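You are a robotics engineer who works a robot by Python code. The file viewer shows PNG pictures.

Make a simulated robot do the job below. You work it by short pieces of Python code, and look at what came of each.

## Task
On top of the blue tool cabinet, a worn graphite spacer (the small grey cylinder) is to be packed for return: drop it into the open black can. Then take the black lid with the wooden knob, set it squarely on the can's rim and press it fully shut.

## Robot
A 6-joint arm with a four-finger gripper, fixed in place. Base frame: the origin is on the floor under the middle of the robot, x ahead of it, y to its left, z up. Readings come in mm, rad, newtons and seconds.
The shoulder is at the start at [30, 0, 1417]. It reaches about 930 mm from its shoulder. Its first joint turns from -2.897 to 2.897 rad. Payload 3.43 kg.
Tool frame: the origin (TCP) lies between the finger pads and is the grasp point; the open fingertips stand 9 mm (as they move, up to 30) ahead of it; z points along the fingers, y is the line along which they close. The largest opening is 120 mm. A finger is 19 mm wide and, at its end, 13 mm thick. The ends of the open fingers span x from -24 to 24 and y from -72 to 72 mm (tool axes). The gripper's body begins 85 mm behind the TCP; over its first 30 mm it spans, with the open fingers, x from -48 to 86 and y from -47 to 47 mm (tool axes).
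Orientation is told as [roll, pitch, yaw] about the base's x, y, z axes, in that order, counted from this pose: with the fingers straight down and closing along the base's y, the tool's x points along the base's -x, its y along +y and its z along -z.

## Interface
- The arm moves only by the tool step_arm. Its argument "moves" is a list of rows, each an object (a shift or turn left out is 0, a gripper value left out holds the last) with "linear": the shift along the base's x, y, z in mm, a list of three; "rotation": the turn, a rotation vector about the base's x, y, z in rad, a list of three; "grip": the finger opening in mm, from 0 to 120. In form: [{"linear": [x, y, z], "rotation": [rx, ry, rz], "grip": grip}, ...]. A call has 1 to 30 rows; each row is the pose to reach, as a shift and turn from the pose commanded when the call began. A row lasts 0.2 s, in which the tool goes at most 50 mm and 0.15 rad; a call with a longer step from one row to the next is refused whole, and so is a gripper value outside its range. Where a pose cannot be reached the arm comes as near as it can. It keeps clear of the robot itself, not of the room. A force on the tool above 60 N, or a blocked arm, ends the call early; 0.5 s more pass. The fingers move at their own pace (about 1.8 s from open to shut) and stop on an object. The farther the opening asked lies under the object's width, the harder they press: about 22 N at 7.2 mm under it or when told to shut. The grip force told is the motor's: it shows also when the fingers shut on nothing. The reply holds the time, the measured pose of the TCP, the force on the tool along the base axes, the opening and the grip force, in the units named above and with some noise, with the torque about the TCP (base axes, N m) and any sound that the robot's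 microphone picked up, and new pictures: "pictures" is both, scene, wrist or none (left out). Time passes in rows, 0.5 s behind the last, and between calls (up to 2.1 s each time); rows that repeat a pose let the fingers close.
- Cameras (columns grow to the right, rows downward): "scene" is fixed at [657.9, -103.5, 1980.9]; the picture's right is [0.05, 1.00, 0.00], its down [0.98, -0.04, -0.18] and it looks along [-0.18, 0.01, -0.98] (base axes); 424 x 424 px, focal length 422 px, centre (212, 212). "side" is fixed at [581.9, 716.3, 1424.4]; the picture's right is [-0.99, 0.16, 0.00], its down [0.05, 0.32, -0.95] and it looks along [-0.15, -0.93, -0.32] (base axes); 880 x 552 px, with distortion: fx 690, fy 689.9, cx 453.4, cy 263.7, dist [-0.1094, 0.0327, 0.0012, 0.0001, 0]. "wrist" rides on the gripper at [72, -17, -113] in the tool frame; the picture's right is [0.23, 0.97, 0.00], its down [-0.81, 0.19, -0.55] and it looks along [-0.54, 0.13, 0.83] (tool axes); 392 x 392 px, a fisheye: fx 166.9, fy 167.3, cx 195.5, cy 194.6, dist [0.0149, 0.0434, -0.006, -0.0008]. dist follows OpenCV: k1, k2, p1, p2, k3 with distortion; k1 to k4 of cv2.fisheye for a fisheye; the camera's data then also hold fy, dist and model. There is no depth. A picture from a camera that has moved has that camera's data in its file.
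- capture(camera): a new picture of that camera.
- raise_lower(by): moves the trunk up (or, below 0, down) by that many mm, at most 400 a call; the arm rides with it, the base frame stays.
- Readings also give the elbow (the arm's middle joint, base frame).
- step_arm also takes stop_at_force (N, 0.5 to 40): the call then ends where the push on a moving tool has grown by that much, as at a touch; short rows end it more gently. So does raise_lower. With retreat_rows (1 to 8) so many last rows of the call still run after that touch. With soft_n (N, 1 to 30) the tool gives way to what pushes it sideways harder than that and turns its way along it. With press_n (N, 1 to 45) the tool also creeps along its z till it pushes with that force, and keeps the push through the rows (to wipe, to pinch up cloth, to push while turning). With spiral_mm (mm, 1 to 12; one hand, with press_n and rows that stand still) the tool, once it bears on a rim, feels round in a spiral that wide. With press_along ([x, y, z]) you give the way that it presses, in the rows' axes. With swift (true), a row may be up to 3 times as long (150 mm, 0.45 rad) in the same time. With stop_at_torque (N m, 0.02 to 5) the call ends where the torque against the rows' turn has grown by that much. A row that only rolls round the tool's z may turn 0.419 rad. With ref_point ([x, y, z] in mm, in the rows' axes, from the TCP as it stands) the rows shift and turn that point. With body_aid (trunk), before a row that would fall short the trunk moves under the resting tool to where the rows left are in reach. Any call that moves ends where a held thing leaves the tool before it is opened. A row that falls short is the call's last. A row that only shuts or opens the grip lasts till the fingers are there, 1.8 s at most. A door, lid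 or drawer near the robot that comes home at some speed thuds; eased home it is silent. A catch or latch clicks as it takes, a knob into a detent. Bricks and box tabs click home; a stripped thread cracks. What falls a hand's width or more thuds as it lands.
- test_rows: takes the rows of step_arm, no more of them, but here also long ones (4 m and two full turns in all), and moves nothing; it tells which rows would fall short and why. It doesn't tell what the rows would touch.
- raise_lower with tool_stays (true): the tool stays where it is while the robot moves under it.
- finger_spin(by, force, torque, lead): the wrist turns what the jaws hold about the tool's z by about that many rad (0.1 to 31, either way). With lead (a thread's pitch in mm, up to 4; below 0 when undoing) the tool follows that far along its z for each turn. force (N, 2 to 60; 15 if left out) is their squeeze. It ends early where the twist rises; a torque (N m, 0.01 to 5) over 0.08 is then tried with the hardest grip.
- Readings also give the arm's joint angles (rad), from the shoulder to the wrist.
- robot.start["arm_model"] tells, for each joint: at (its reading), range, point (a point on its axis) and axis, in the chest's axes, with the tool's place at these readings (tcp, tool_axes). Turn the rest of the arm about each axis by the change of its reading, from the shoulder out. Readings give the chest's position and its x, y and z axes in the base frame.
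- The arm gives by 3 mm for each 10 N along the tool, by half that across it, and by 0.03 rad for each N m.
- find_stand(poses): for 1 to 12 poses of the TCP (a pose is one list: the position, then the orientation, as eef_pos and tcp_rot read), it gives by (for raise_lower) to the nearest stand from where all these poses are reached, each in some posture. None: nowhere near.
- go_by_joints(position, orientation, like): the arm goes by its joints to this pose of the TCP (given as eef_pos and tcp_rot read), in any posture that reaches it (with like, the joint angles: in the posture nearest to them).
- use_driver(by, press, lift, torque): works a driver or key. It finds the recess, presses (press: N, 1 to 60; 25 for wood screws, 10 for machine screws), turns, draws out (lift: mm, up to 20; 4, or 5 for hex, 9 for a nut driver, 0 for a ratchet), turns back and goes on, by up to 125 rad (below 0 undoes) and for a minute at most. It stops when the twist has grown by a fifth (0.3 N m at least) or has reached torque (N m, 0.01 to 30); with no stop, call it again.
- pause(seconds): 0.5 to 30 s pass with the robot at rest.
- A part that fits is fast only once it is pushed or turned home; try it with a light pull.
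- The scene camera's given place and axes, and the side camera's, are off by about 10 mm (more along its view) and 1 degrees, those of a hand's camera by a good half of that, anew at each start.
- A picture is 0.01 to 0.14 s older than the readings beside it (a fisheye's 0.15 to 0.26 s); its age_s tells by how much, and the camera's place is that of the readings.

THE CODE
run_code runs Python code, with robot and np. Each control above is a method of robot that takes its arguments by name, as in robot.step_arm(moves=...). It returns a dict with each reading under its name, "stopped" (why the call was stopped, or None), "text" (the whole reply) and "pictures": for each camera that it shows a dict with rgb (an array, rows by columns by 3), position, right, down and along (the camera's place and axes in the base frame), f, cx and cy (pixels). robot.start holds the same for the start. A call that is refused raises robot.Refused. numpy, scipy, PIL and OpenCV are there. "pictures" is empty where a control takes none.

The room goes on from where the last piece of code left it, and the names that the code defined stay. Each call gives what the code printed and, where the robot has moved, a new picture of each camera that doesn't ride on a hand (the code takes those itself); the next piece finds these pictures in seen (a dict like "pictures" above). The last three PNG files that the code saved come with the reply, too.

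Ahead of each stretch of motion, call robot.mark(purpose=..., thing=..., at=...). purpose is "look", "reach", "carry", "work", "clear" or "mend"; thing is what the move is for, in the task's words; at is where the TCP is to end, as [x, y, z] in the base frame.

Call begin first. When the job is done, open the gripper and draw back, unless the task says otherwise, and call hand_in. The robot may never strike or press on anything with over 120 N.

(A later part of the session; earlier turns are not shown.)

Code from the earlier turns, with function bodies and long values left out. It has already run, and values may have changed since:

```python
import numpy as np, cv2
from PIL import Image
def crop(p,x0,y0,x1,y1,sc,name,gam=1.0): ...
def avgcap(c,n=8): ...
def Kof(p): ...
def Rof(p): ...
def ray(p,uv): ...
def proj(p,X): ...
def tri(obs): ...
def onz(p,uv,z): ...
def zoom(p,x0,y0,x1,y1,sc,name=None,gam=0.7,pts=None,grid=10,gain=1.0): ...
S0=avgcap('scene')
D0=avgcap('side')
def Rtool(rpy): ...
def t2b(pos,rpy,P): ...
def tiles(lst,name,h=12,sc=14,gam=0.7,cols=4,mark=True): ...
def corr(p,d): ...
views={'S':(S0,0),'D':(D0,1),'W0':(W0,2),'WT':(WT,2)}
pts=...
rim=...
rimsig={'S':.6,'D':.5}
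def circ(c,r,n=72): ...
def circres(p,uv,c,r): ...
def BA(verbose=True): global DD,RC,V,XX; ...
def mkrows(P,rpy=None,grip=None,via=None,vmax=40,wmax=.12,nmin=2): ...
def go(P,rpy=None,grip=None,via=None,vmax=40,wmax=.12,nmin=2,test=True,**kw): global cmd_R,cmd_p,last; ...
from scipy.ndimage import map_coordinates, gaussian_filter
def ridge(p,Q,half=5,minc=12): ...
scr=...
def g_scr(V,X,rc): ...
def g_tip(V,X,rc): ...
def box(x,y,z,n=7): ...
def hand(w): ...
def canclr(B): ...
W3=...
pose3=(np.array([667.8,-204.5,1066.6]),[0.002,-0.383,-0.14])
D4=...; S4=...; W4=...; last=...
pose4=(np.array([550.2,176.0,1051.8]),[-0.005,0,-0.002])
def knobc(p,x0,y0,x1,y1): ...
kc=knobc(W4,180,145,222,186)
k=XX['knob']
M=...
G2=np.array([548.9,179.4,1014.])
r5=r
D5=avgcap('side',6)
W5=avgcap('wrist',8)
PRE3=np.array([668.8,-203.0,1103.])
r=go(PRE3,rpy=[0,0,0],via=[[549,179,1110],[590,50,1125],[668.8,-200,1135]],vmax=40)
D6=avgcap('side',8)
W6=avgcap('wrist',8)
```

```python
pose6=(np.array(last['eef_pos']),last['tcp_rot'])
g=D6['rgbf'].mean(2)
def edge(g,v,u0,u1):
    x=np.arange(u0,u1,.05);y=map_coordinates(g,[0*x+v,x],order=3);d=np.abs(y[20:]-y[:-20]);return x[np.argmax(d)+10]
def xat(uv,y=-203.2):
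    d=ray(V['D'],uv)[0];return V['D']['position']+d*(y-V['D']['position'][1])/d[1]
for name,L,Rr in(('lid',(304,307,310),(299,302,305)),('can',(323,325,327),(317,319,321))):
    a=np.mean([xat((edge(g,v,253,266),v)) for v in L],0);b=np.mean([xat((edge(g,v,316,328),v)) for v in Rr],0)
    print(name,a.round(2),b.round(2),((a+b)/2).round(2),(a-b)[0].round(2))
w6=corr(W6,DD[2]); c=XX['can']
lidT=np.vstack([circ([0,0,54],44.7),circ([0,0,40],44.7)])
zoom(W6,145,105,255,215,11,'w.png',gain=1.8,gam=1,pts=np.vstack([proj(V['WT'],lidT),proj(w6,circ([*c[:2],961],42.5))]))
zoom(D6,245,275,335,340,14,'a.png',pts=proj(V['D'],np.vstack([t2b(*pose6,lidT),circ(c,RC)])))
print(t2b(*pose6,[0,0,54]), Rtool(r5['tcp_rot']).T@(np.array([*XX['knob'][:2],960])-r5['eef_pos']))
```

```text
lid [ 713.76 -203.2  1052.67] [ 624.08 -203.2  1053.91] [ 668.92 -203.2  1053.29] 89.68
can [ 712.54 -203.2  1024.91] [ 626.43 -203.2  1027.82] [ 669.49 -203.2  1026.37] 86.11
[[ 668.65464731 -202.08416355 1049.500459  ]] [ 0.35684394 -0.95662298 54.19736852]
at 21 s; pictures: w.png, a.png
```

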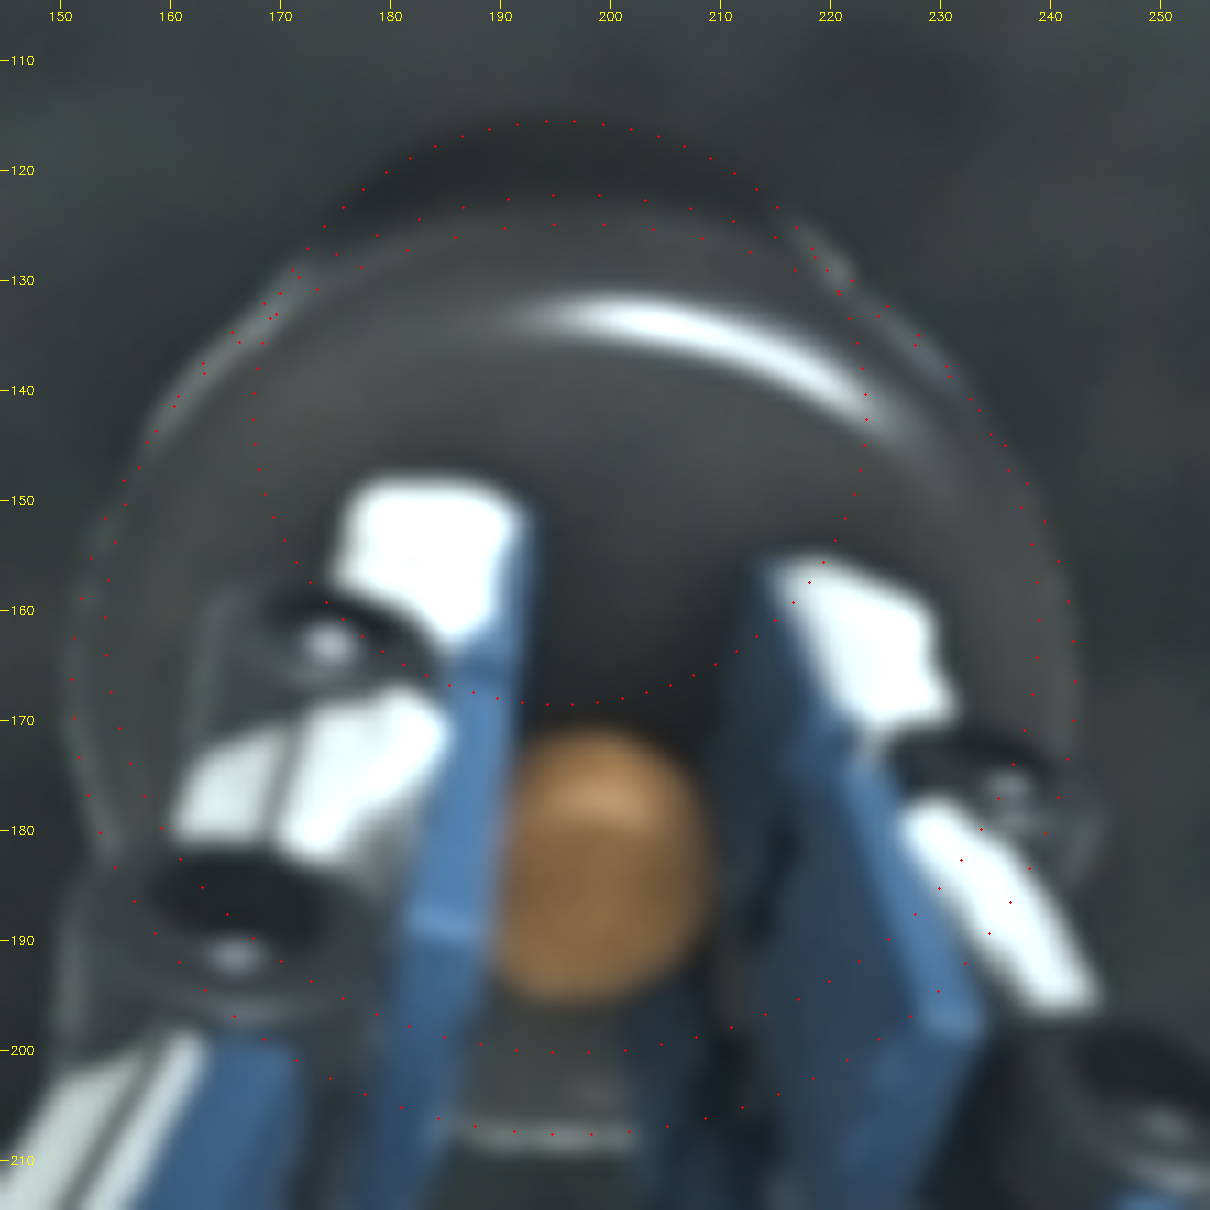

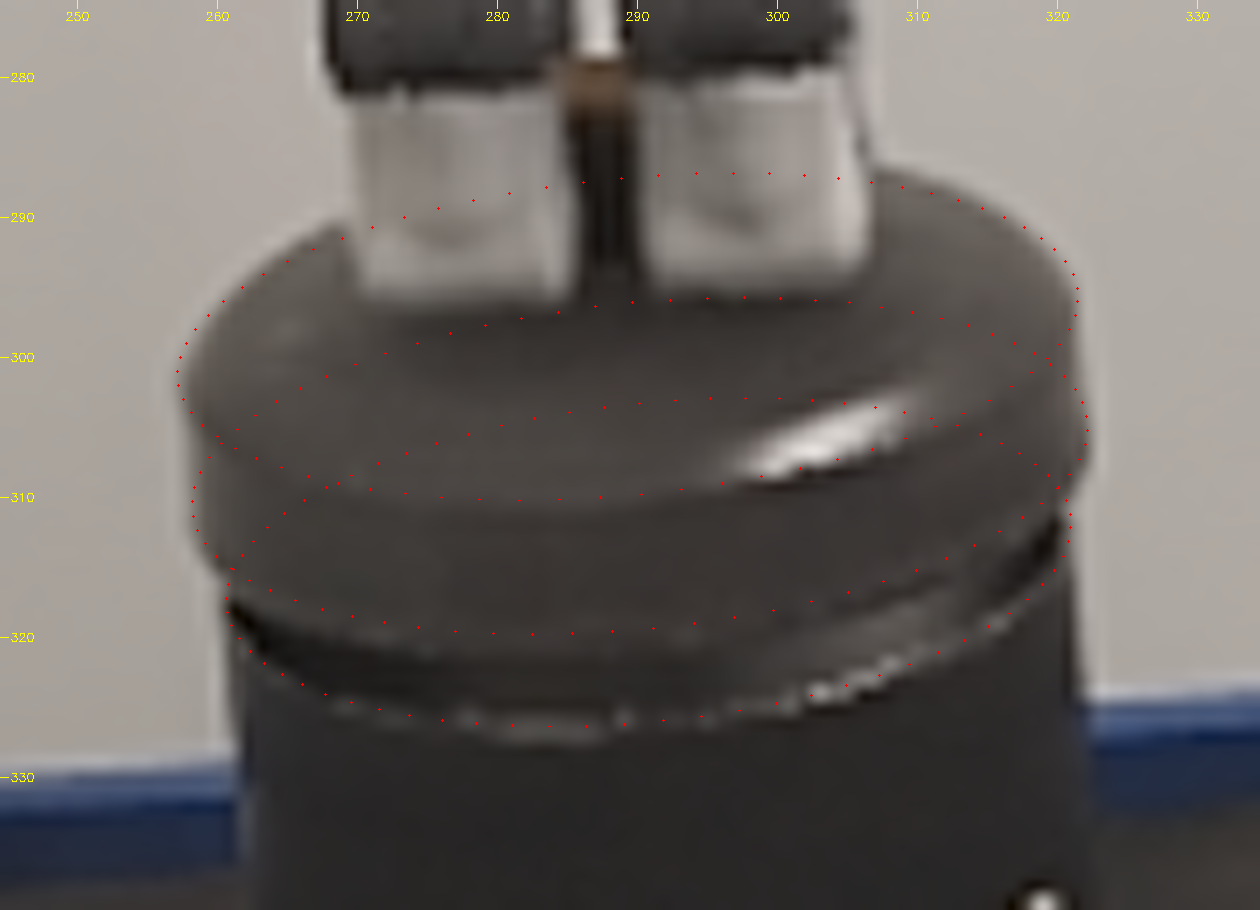

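```python
robot.mark(purpose='carry',thing='black lid with the wooden knob',at=[669.1,-203.1,1085])
zs=[-3,-6,-8]+[-10-2*i for i in range(10)]
rows=[{'linear':[.5,-.8,z],'rotation':[-.002,-.001,0]} for z in zs]
r7=robot.step_arm(moves=rows,stop_at_force=5); print(r7['text'])
D7=avgcap('side',6); zoom(D7,245,275,335,385,10,'a.png')
W7=avgcap('wrist',6); zoom(W7,145,105,255,215,8,'w.png',gain=1.8,gam=1,pts=proj(V['WT'],lidT))
```

```text
clock: 24.0
eef_pos: [669.8, -204.6, 1081.4]
tcp_rot: [0.002, -0.001, -0.003]
force: [0.4, -0.5, 0.2]
wrist_torque: [0.0, 0.03, 0.0]
width: 18.7
grasp_force: 17.0
joint angles: [0.309, 1.243, 0.0, 0.6, 0.003, 1.299, -0.309]
elbow: [359.5, -107.4, 1381.3]
joints allow a turn about the tool's z of: [3.316, -2.618]
trunk travel left (down, up): [-214.0, 226.0]
chest position: [0.4, 0.8, 1302.0]
chest axes: [[1.0, 0.0, 0.0001], [0.0, 1.0, 0.0], [-0.0001, 0.0, 1.0]]
stopped in row 12: the force on the tool changed by as much as was asked; the commanded pose now lies on the row's line, as far along as the tool got
at 24 s; pictures: scene, side, a.png, w.png
```

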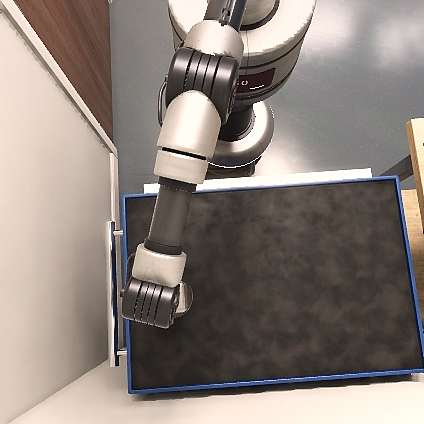

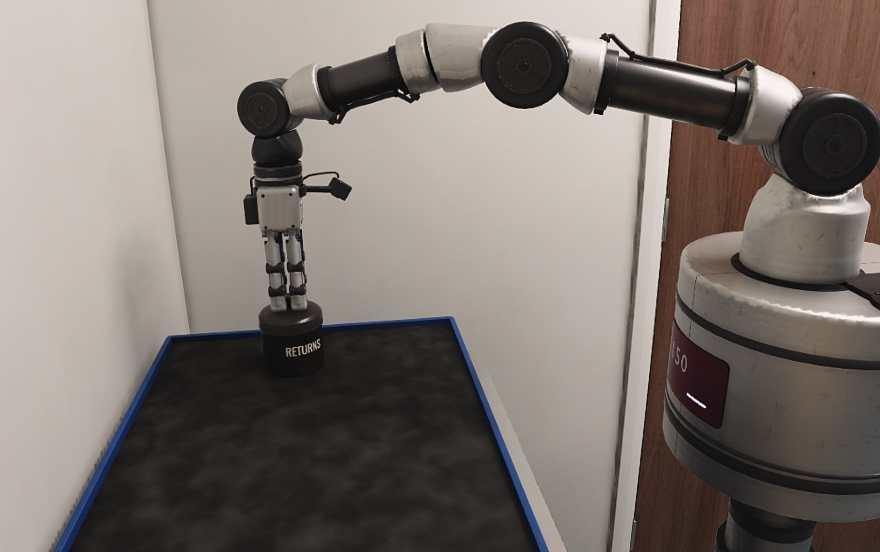

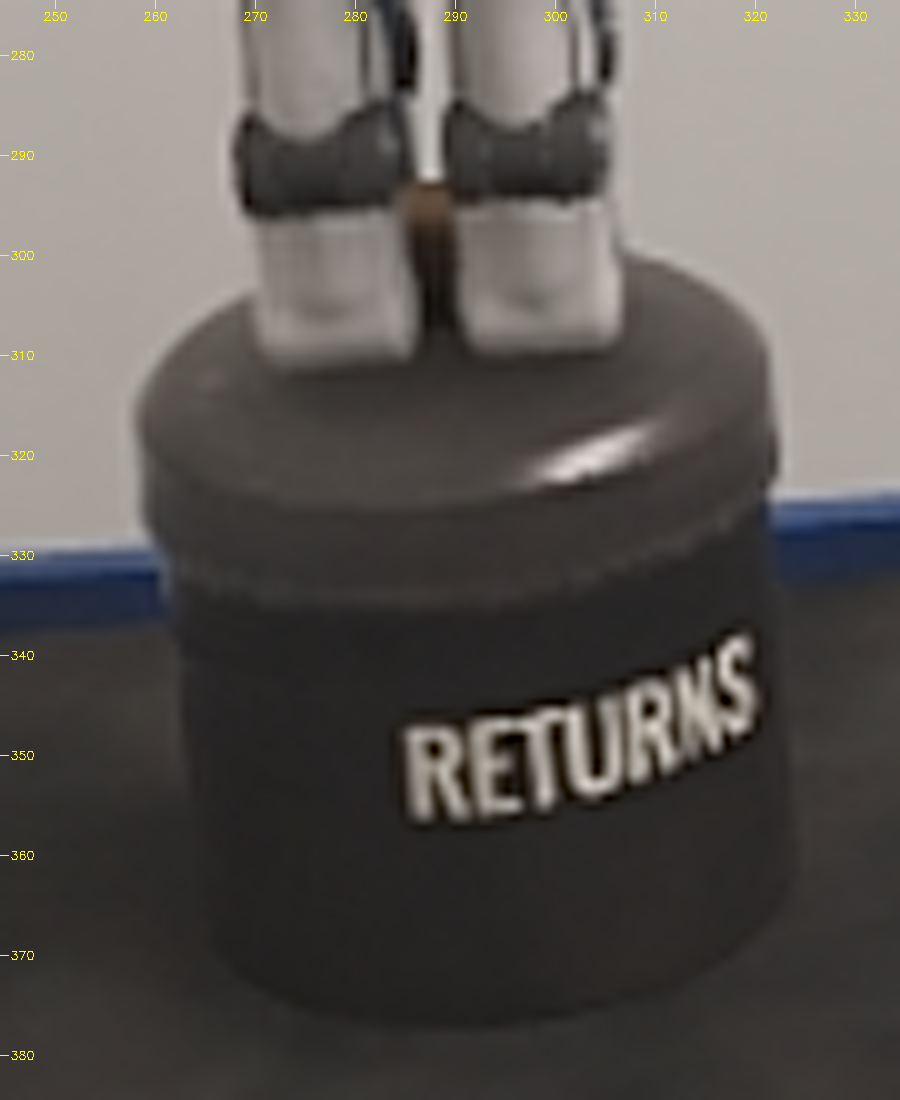

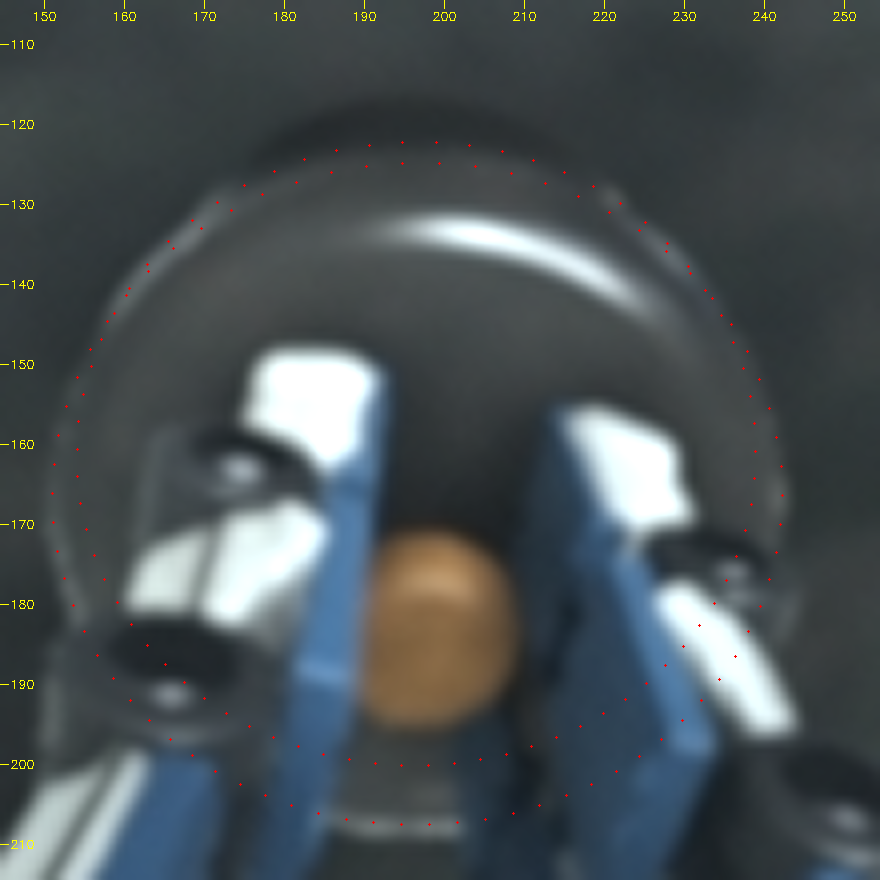

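```python
robot.mark(purpose='work',thing='black lid with the wooden knob',at=[669.8,-204.4,1077])
r8=robot.step_arm(moves=[{'linear':[0,0,0]}]*8,press_n=40); print(r8['text'])
D8=avgcap('side',6); zoom(D8,245,275,335,385,10,'a.png')
W8=avgcap('wrist',6); zoom(W8,145,105,255,215,8,'w.png',gain=1.8,gam=1,pts=proj(V['WT'],lidT))
```

```text
clock: 26.0
eef_pos: [669.5, -204.0, 1081.6]
tcp_rot: [-0.003, -0.008, -0.001]
force: [-1.3, 0.4, 40.1]
mean force: [-0.8, 0.47, 28.43]
wrist_torque: [0.21, 0.38, 0.01]
width: 18.7
grasp_force: 16.8
joint angles: [0.309, 1.258, 0.0, 0.576, 0.002, 1.3, -0.307]
elbow: [360.7, -107.2, 1377.8]
joints allow a turn about the tool's z of: [3.316, -2.618]
trunk travel left (down, up): [-214.0, 226.0]
chest position: [-3.9, 1.9, 1302.0]
chest axes: [[1.0, 0.0, 0.0031], [0.0, 1.0, -0.001], [-0.0031, 0.001, 1.0]]
heard: snap
at 26 s; pictures: scene, side, a.png, w.png
```

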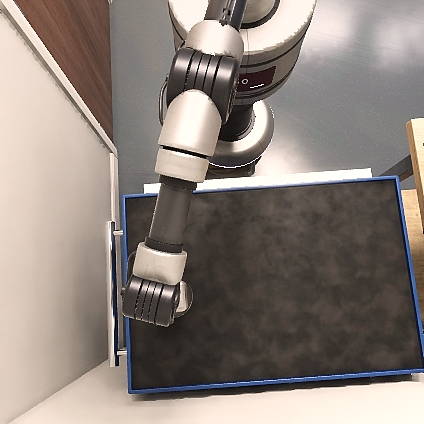

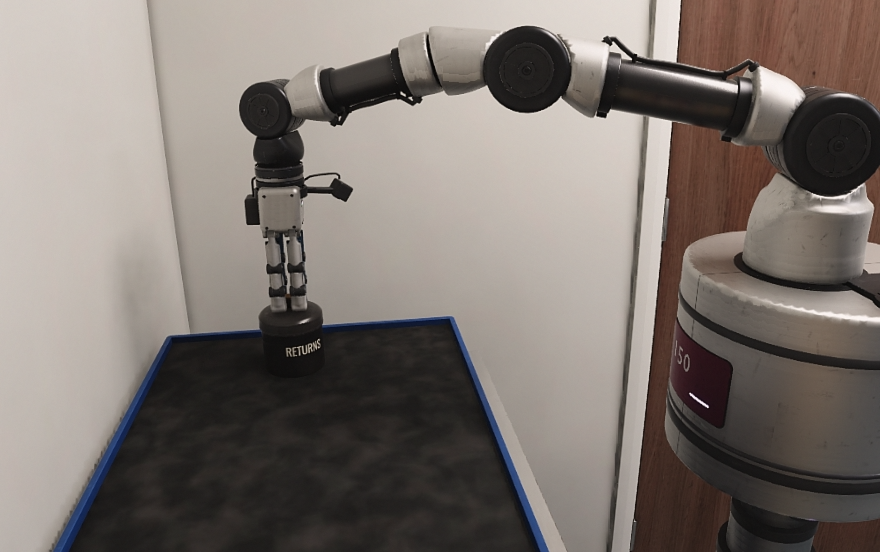

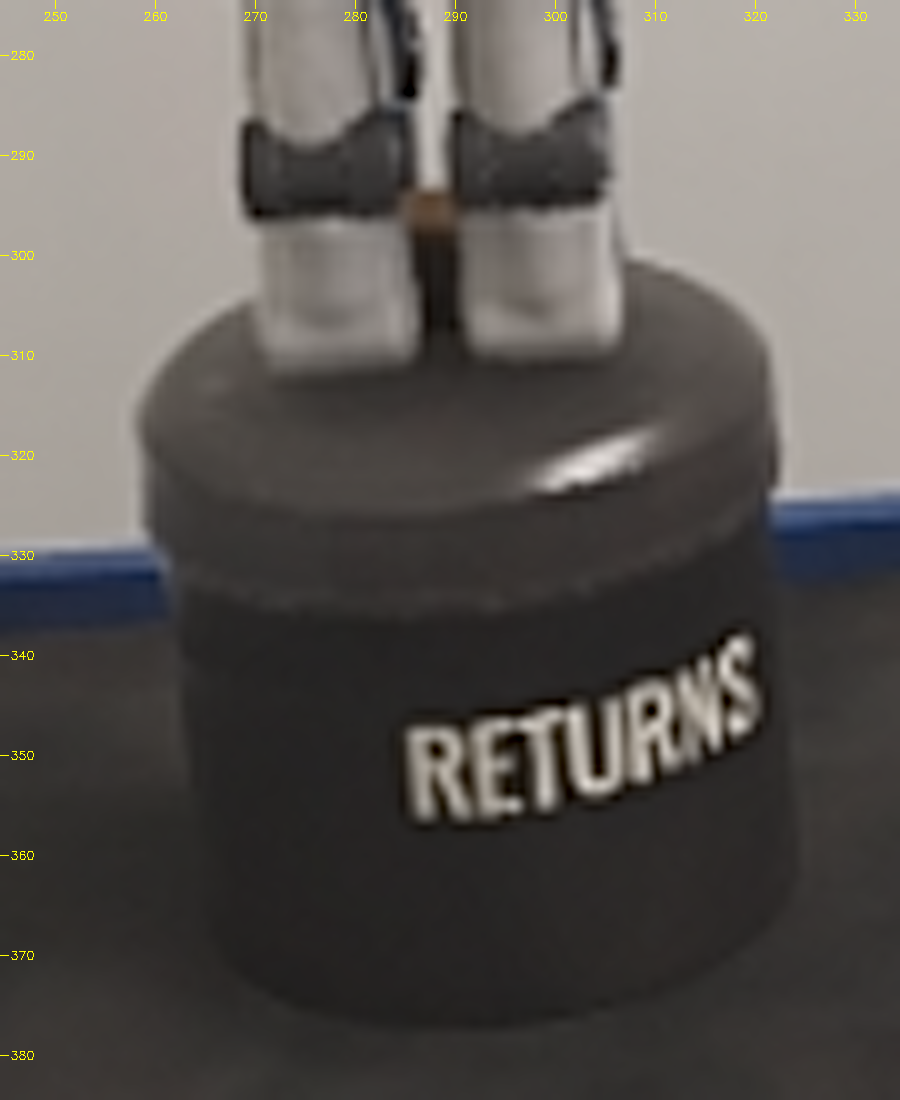

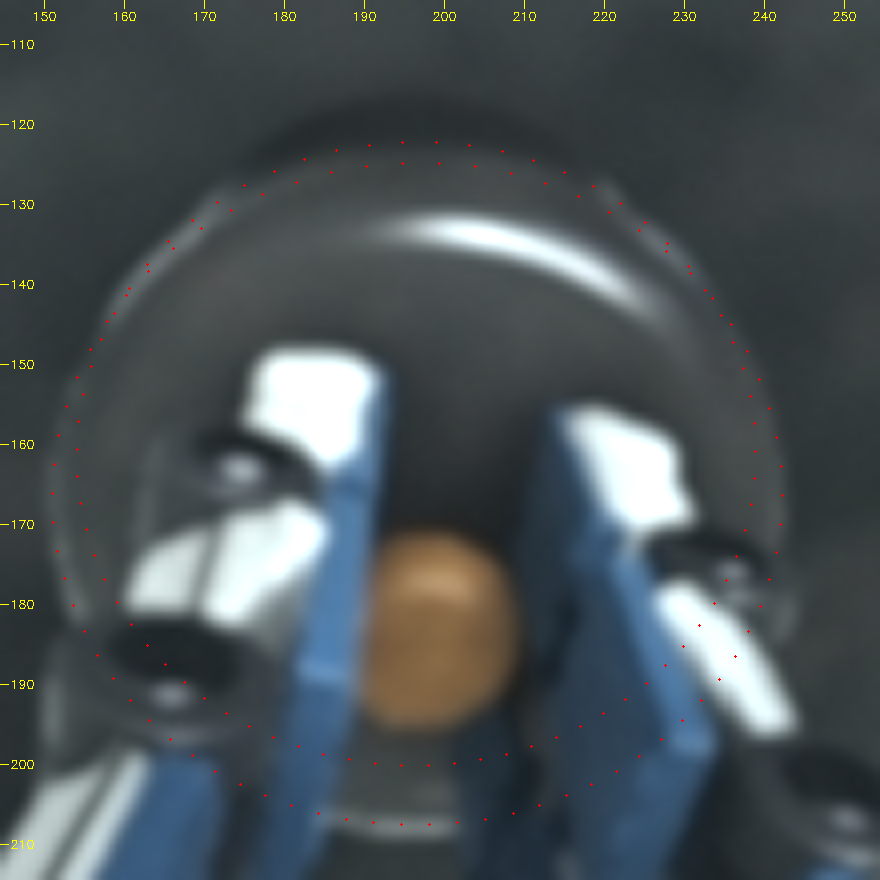

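```python
robot.mark(purpose='work',thing='black lid with the wooden knob',at=[669.7,-204.3,1086])
r9=robot.step_arm(moves=[{'linear':[0,0,z]} for z in (4,9,13,16,18)]); print(r9['text'])
D9=avgcap('side',6)
Image.fromarray(np.hstack([zoom(D8,245,275,335,385,7),zoom(D9,245,275,335,385,7)])).save('a.png')
def shift(A,B,x0,y0,x1,y1):
    a=cv2.resize(A['rgbf'][y0:y1,x0:x1].mean(2).astype(np.float32),None,fx=8,fy=8,interpolation=cv2.INTER_CUBIC)
    b=cv2.resize(B['rgbf'][y0-16:y1+16,x0-16:x1+16].mean(2).astype(np.float32),None,fx=8,fy=8,interpolation=cv2.INTER_CUBIC)
    m=cv2.minMaxLoc(cv2.matchTemplate(b,a,cv2.TM_CCOEFF_NORMED));return np.array(m[3])/8-16,round(m[1],3)
print('label',shift(D8,D9,283,338,321,360),'lid',shift(D8,D9,292,300,326,324))
```

```text
clock: 27.2
eef_pos: [669.8, -204.0, 1081.7]
tcp_rot: [0.001, -0.002, -0.001]
force: [-1.1, -0.1, 9.9]
wrist_torque: [0.03, 0.08, -0.03]
width: 18.7
grasp_force: 16.9
joint angles: [0.309, 1.246, 0.0, 0.593, 0.0, 1.299, -0.307]
elbow: [358.7, -104.7, 1381.9]
joints allow a turn about the tool's z of: [3.316, -2.618]
trunk travel left (down, up): [-214.0, 226.0]
chest position: [-1.8, -0.4, 1302.8]
chest axes: [[1.0, 0.0, 0.0008], [0.0, 1.0, -0.0002], [-0.0008, 0.0002, 1.0]]
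label (array([0., 0.]), 0.997) lid (array([0., 0.]), 0.998)
at 27 s; pictures: scene, side, a.png
```

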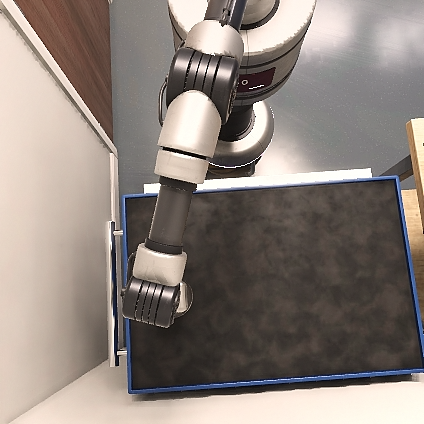

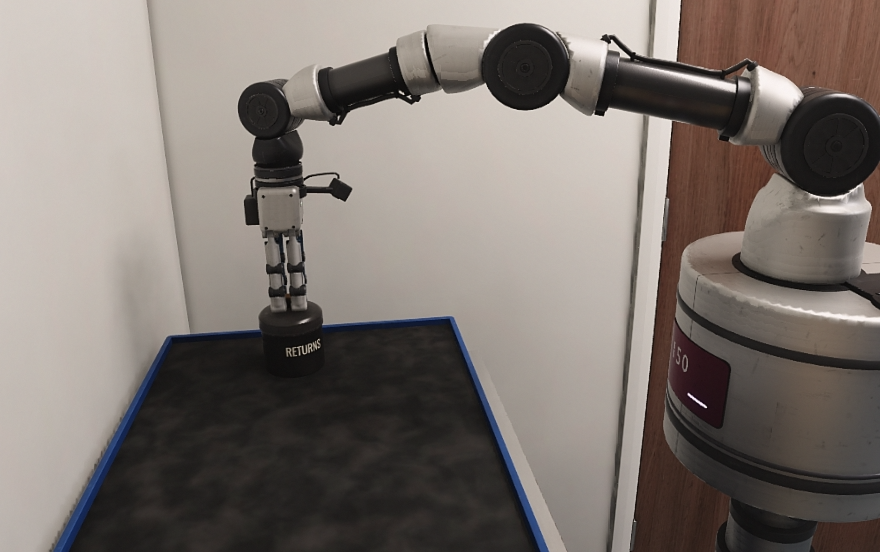

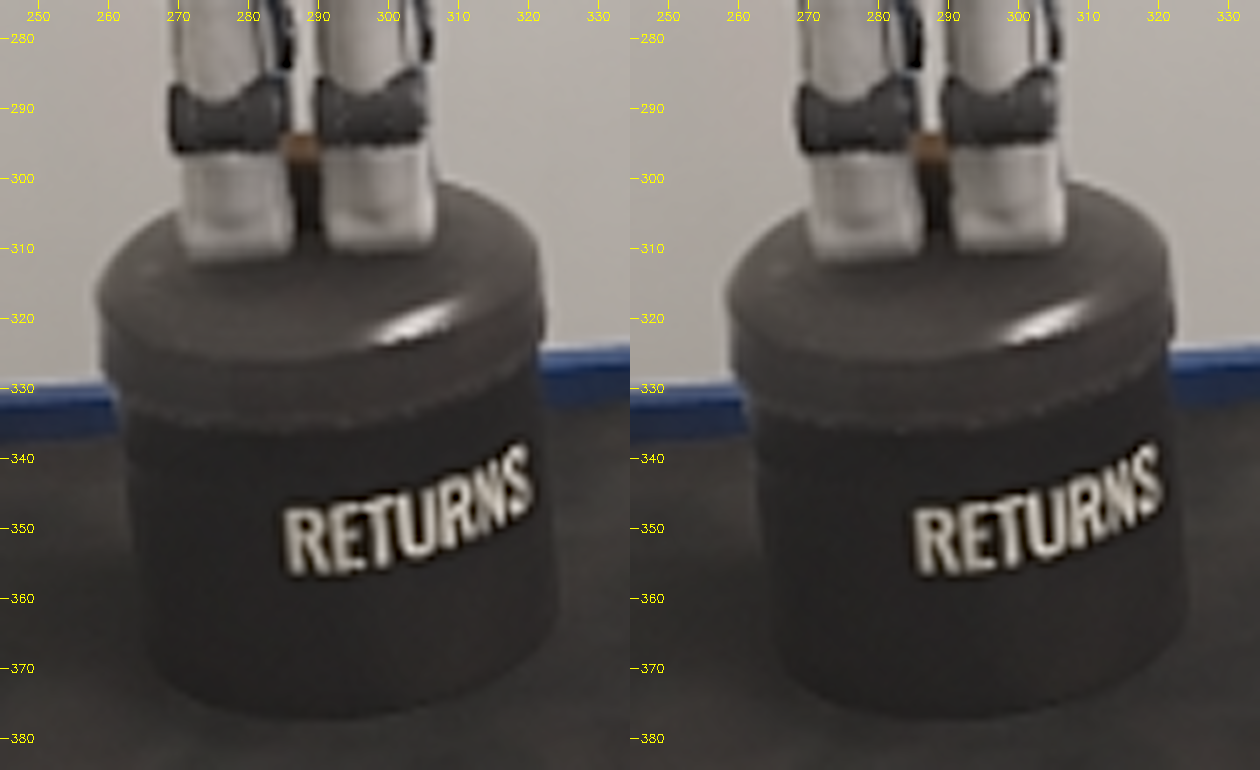

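```python
r10=robot.step_arm(moves=[{'linear':[0,0,z]} for z in (4,8,11)]); print(r10['text'])
D10=avgcap('side',6)
Image.fromarray(np.hstack([zoom(D8,245,275,335,385,7),zoom(D10,245,275,335,385,7)])).save('a.png')
print('label',shift(D8,D10,283,338,321,360),'lid',shift(D8,D10,292,300,326,322))
```

```text
clock: 28.2
eef_pos: [669.2, -203.7, 1085.4]
tcp_rot: [0.001, 0.0, -0.001]
force: [0.6, -0.2, -0.2]
wrist_torque: [0.02, 0.01, 0.01]
width: 18.7
grasp_force: 16.3
joint angles: [0.309, 1.237, 0.0, 0.597, 0.0, 1.307, -0.305]
elbow: [359.6, -104.4, 1382.3]
joints allow a turn about the tool's z of: [3.316, -2.618]
trunk travel left (down, up): [-214.0, 226.0]
chest position: [-0.3, -0.4, 1301.8]
chest axes: [[1.0, 0.0, -0.0001], [0.0, 1.0, 0.0], [0.0001, 0.0, 1.0]]
heard: pop
label (array([ 0.125, -0.125]), 0.99) lid (array([-0.125, -3.25 ]), 0.997)
at 28 s; pictures: scene, side, a.png
```

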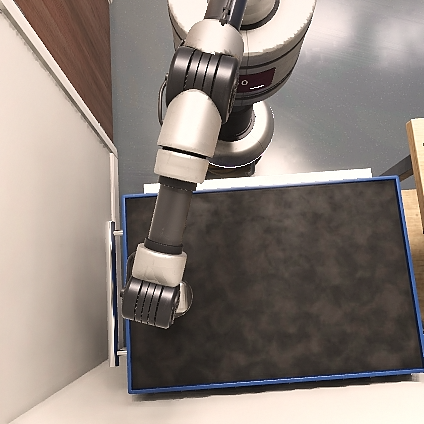

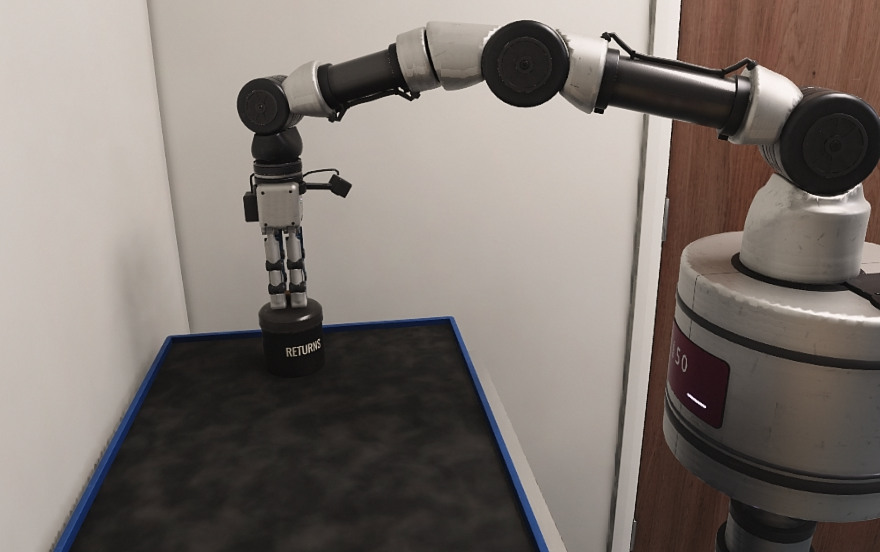

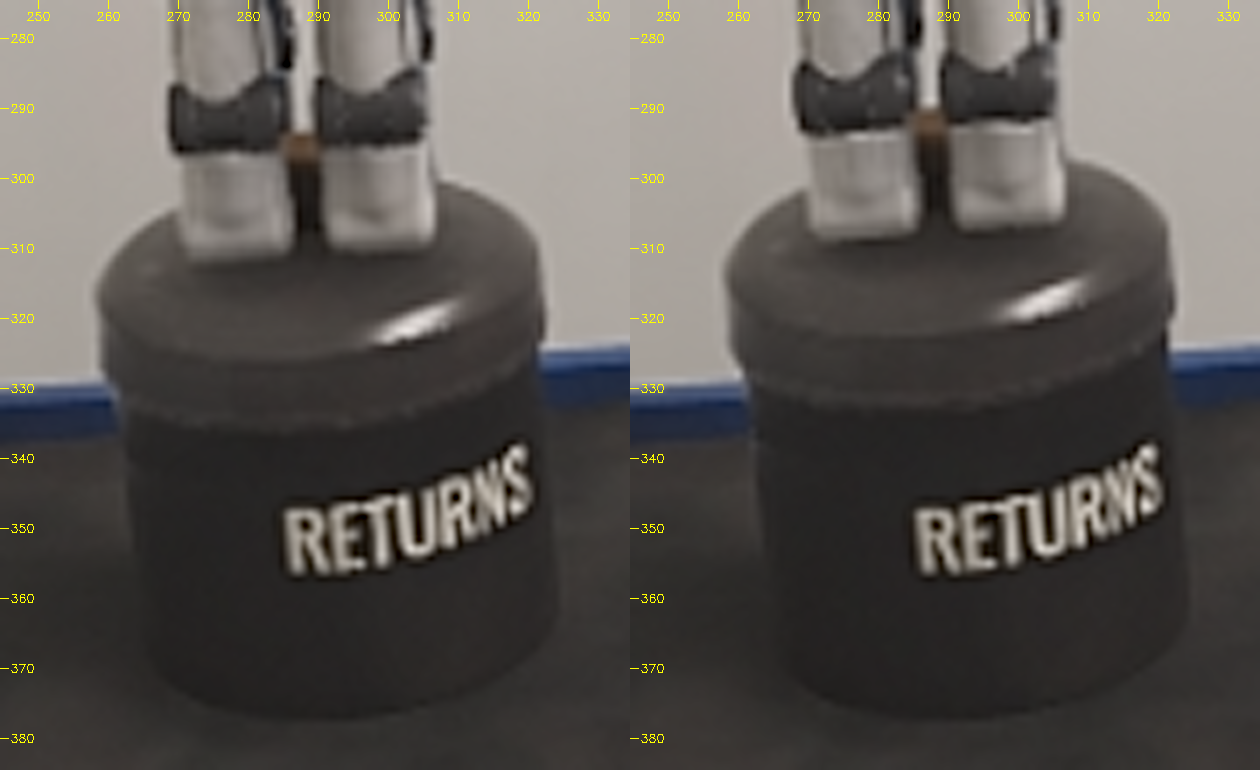

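```python
robot.mark(purpose='mend',thing='black lid with the wooden knob',at=[669.4,-203.8,1104])
r11=robot.step_arm(moves=[{'linear':[0,0,z]} for z in (5,12,17,19)]); print(r11['text'])
D11=avgcap('side',8); W11=avgcap('wrist',8)
Image.fromarray(np.hstack([zoom(D6,245,275,335,385,7),zoom(D11,245,275,335,385,7)])).save('a.png')
Image.fromarray(np.hstack([zoom(W6,145,105,255,215,6,gain=1.8,gam=1),zoom(W11,145,105,255,215,6,gain=1.8,gam=1)])).save('w.png')
print('label',shift(D6,D11,283,338,321,360),'lid',shift(D6,D11,292,286,326,308))
g=D11['rgbf'].mean(2)
for name,L,Rr in(('lid',(304,307,310),(299,302,305)),('can',(323,325,327),(317,319,321))):
    a=np.mean([xat((edge(g,v,253,266),v)) for v in L],0);b=np.mean([xat((edge(g,v,316,328),v)) for v in Rr],0)
    print(name,((a+b)/2).round(2),(a-b)[0].round(2))
```

```text
clock: 29.2
eef_pos: [669.6, -204.4, 1104.7]
tcp_rot: [0.001, 0.0, -0.001]
force: [-0.5, 0.2, -0.3]
wrist_torque: [0.0, -0.02, 0.04]
width: 18.7
grasp_force: 16.9
joint angles: [0.309, 1.216, 0.0, 0.581, 0.0, 1.344, -0.305]
elbow: [358.2, -103.9, 1393.2]
joints allow a turn about the tool's z of: [3.316, -2.618]
trunk travel left (down, up): [-214.0, 226.0]
chest position: [-0.4, -0.4, 1301.9]
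chest axes: [[1.0, 0.0, 0.0], [0.0, 1.0, 0.0], [0.0, 0.0, 1.0]]
label (array([-0.375, -0.25 ]), 0.943) lid (array([-0.875, -1.375]), 0.994)
lid [ 669.9  -203.2  1053.36] 89.43
can [ 669.98 -203.2  1026.41] 86.06
at 29 s; pictures: scene, side, a.png, w.png
```

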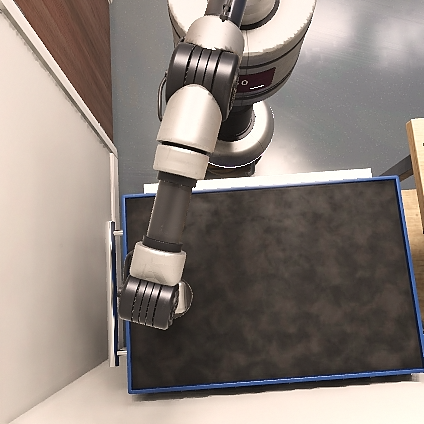

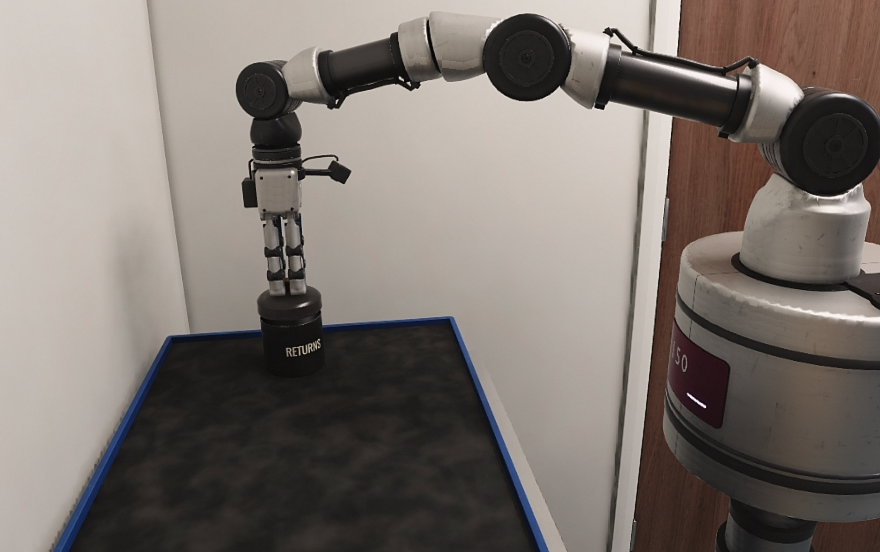

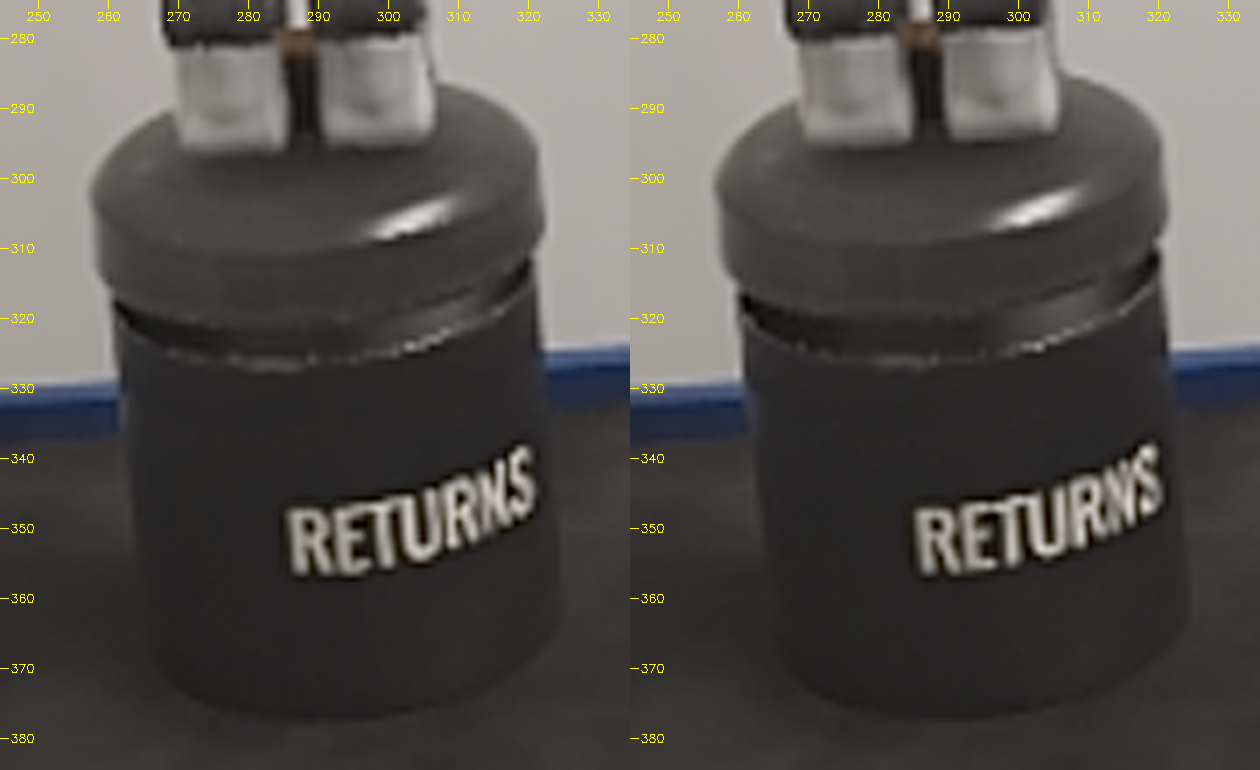

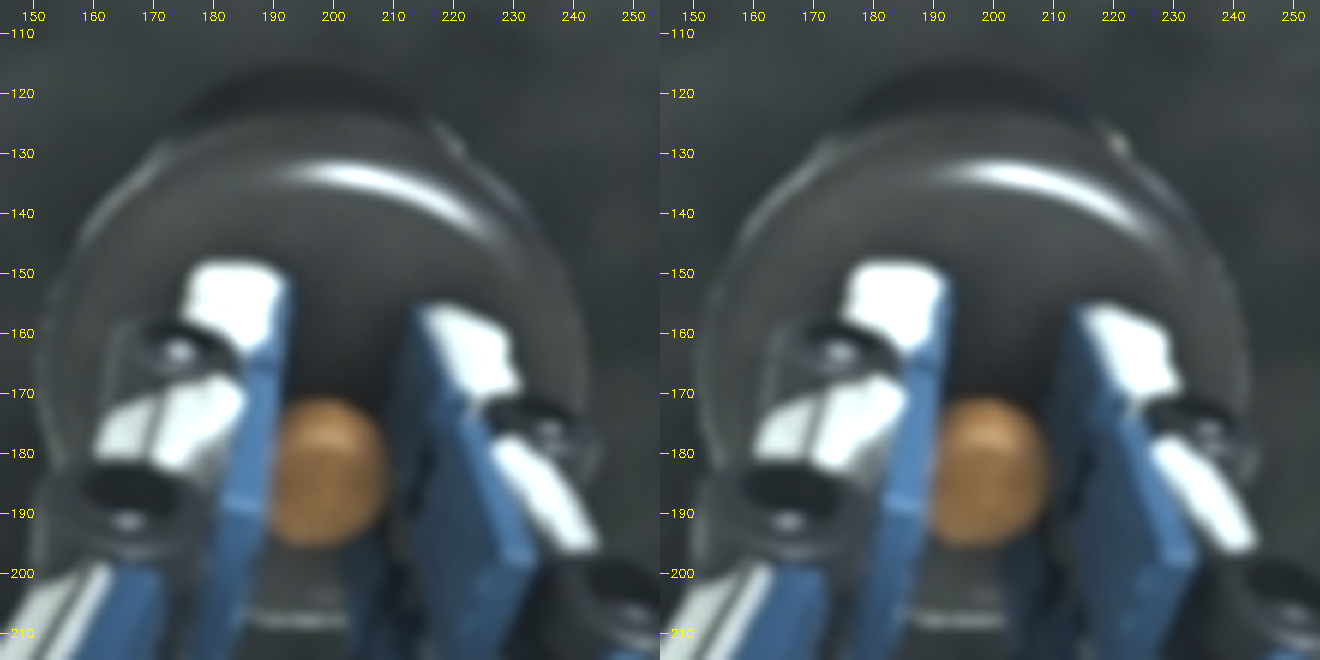

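```python
robot.mark(purpose='mend',thing='black lid with the wooden knob',at=[669.6,-204.1,1081])
r12=robot.step_arm(moves=[{'linear':[0,0,z]} for z in (-4,-9,-13,-17,-20,-22,-23.5)],stop_at_force=6); print(r12['text'])
if r12['eef_pos'][2]<1084:
    robot.mark(purpose='work',thing='black lid with the wooden knob',at=[669.6,-204.1,1080])
    r13=robot.step_arm(moves=[{'linear':[0,0,0]}]*12,press_n=45); print(r13['text'])
D13=avgcap('side',6)
Image.fromarray(np.hstack([zoom(D8,245,275,335,385,7),zoom(D13,245,275,335,385,7)])).save('a.png')
print('label',shift(D8,D13,283,338,321,360),'lid',shift(D8,D13,292,300,326,322),shift(D8,D13,254,302,272,327))
```

```text
clock: 30.9
eef_pos: [669.6, -203.5, 1083.5]
tcp_rot: [0.001, 0.0, -0.001]
force: [0.6, -0.5, 1.1]
wrist_torque: [-0.01, 0.01, -0.01]
width: 18.7
grasp_force: 16.8
joint angles: [0.309, 1.237, 0.0, 0.607, 0.0, 1.295, -0.307]
elbow: [362.7, -106.7, 1384.9]
joints allow a turn about the tool's z of: [3.316, -2.618]
trunk travel left (down, up): [-214.0, 226.0]
chest position: [-0.4, -0.4, 1301.9]
chest axes: [[1.0, 0.0, 0.0], [0.0, 1.0, 0.0], [0.0, 0.0, 1.0]]
clock: 33.5
eef_pos: [669.1, -204.6, 1080.8]
tcp_rot: [-0.002, -0.01, -0.002]
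force: [0.5, -0.4, 43.5]
mean force: [-0.78, 0.51, 34.85]
wrist_torque: [0.14, 0.42, 0.01]
width: 18.7
grasp_force: 16.8
joint angles: [0.309, 1.257, 0.0, 0.578, 0.0, 1.3, -0.307]
elbow: [359.4, -106.5, 1375.0]
joints allow a turn about the tool's z of: [3.316, -2.618]
trunk travel left (down, up): [-214.0, 226.0]
chest position: [-3.5, 0.7, 1301.7]
chest axes: [[1.0, 0.0, 0.0034], [0.0, 1.0, -0.001], [-0.0034, 0.001, 1.0]]
heard: snap
label (array([0.25, 0.  ]), 0.974) lid (array([ 0.25 , -0.375]), 0.997) (array([ 0.25, -0.5 ]), 0.999)
at 34 s; pictures: scene, side, a.png
```

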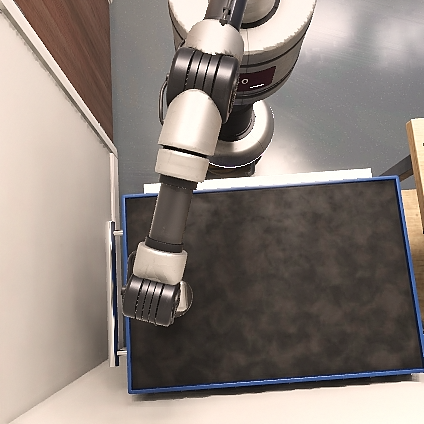

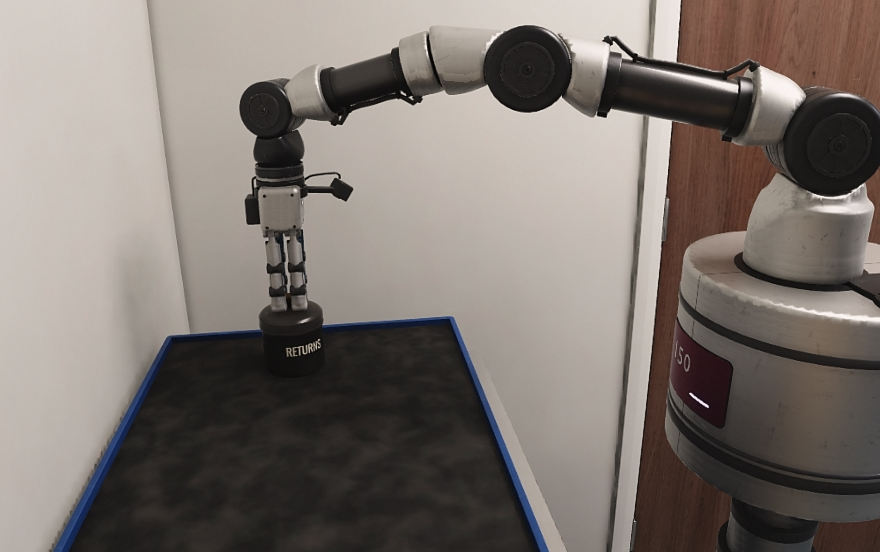

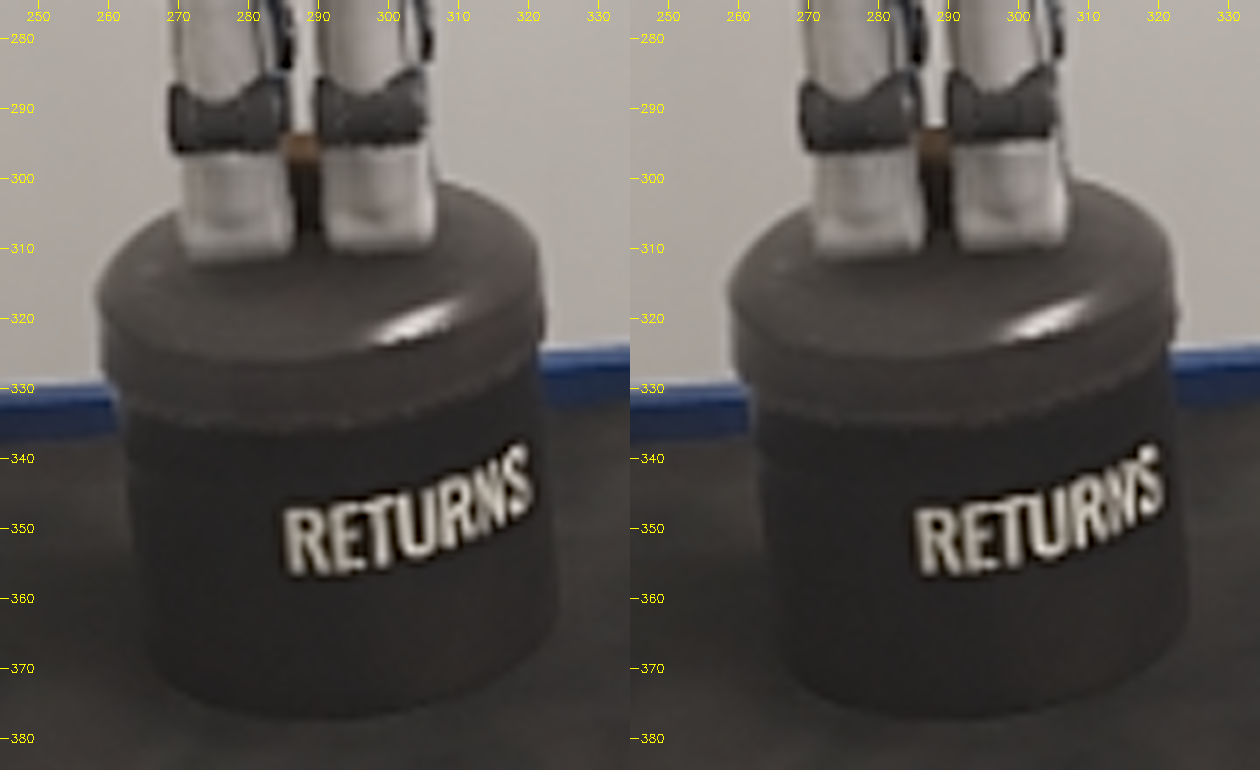

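```python
robot.mark(purpose='work',thing='black lid with the wooden knob',at=[669.6,-204.1,1085])
r14=robot.step_arm(moves=[{'linear':[0,0,z]} for z in (4,9,14,18,21,23.5,25.5)]); print(r14['text'])
D14=avgcap('side',4)
print('label',shift(D13,D14,283,338,321,360),'lid',shift(D13,D14,292,300,326,322))
if 'pop' not in r14['text']:
    up=max(0,r14['force'][2])*.6+4
    r15=robot.step_arm(moves=[{'linear':[0,0,float(z)]} for z in np.linspace(0,up,5)[1:]]); print(r15['text'])
    D15=avgcap('side',6)
    Image.fromarray(np.hstack([zoom(D13,245,275,335,385,7),zoom(D15,245,275,335,385,7)])).save('a.png')
    print('label',shift(D13,D15,283,338,321,360),'lid',shift(D13,D15,292,300,326,322))
```

```text
clock: 35.1
eef_pos: [669.5, -204.7, 1080.9]
tcp_rot: [0.001, -0.001, -0.002]
force: [-0.2, -0.4, 1.9]
wrist_torque: [0.01, -0.02, -0.01]
width: 18.7
grasp_force: 16.8
joint angles: [0.309, 1.241, 0.0, 0.602, 0.0, 1.297, -0.307]
elbow: [359.8, -105.2, 1378.8]
joints allow a turn about the tool's z of: [3.316, -2.618]
trunk travel left (down, up): [-214.0, 226.0]
chest position: [0.4, 0.9, 1302.3]
chest axes: [[1.0, 0.0, 0.0001], [0.0, 1.0, 0.0], [-0.0001, 0.0, 1.0]]
label (array([0., 0.]), 0.995) lid (array([-0.125, -0.125]), 0.997)
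clock: 36.3
eef_pos: [668.8, -203.5, 1087.0]
tcp_rot: [0.001, -0.001, -0.002]
force: [0.4, 0.5, -1.5]
wrist_torque: [0.02, 0.03, -0.03]
width: 18.7
grasp_force: 15.7
joint angles: [0.309, 1.234, 0.0, 0.602, 0.0, 1.304, -0.305]
elbow: [357.2, -104.9, 1384.3]
joints allow a turn about the tool's z of: [3.316, -2.618]
trunk travel left (down, up): [-214.0, 226.0]
chest position: [0.5, 0.9, 1302.5]
chest axes: [[1.0, 0.0, 0.0], [0.0, 1.0, 0.0], [0.0, 0.0, 1.0]]
heard: pop
label (array([0., 0.]), 0.997) lid (array([-0.25, -3.  ]), 0.996)
at 36 s; pictures: scene, side, a.png
```

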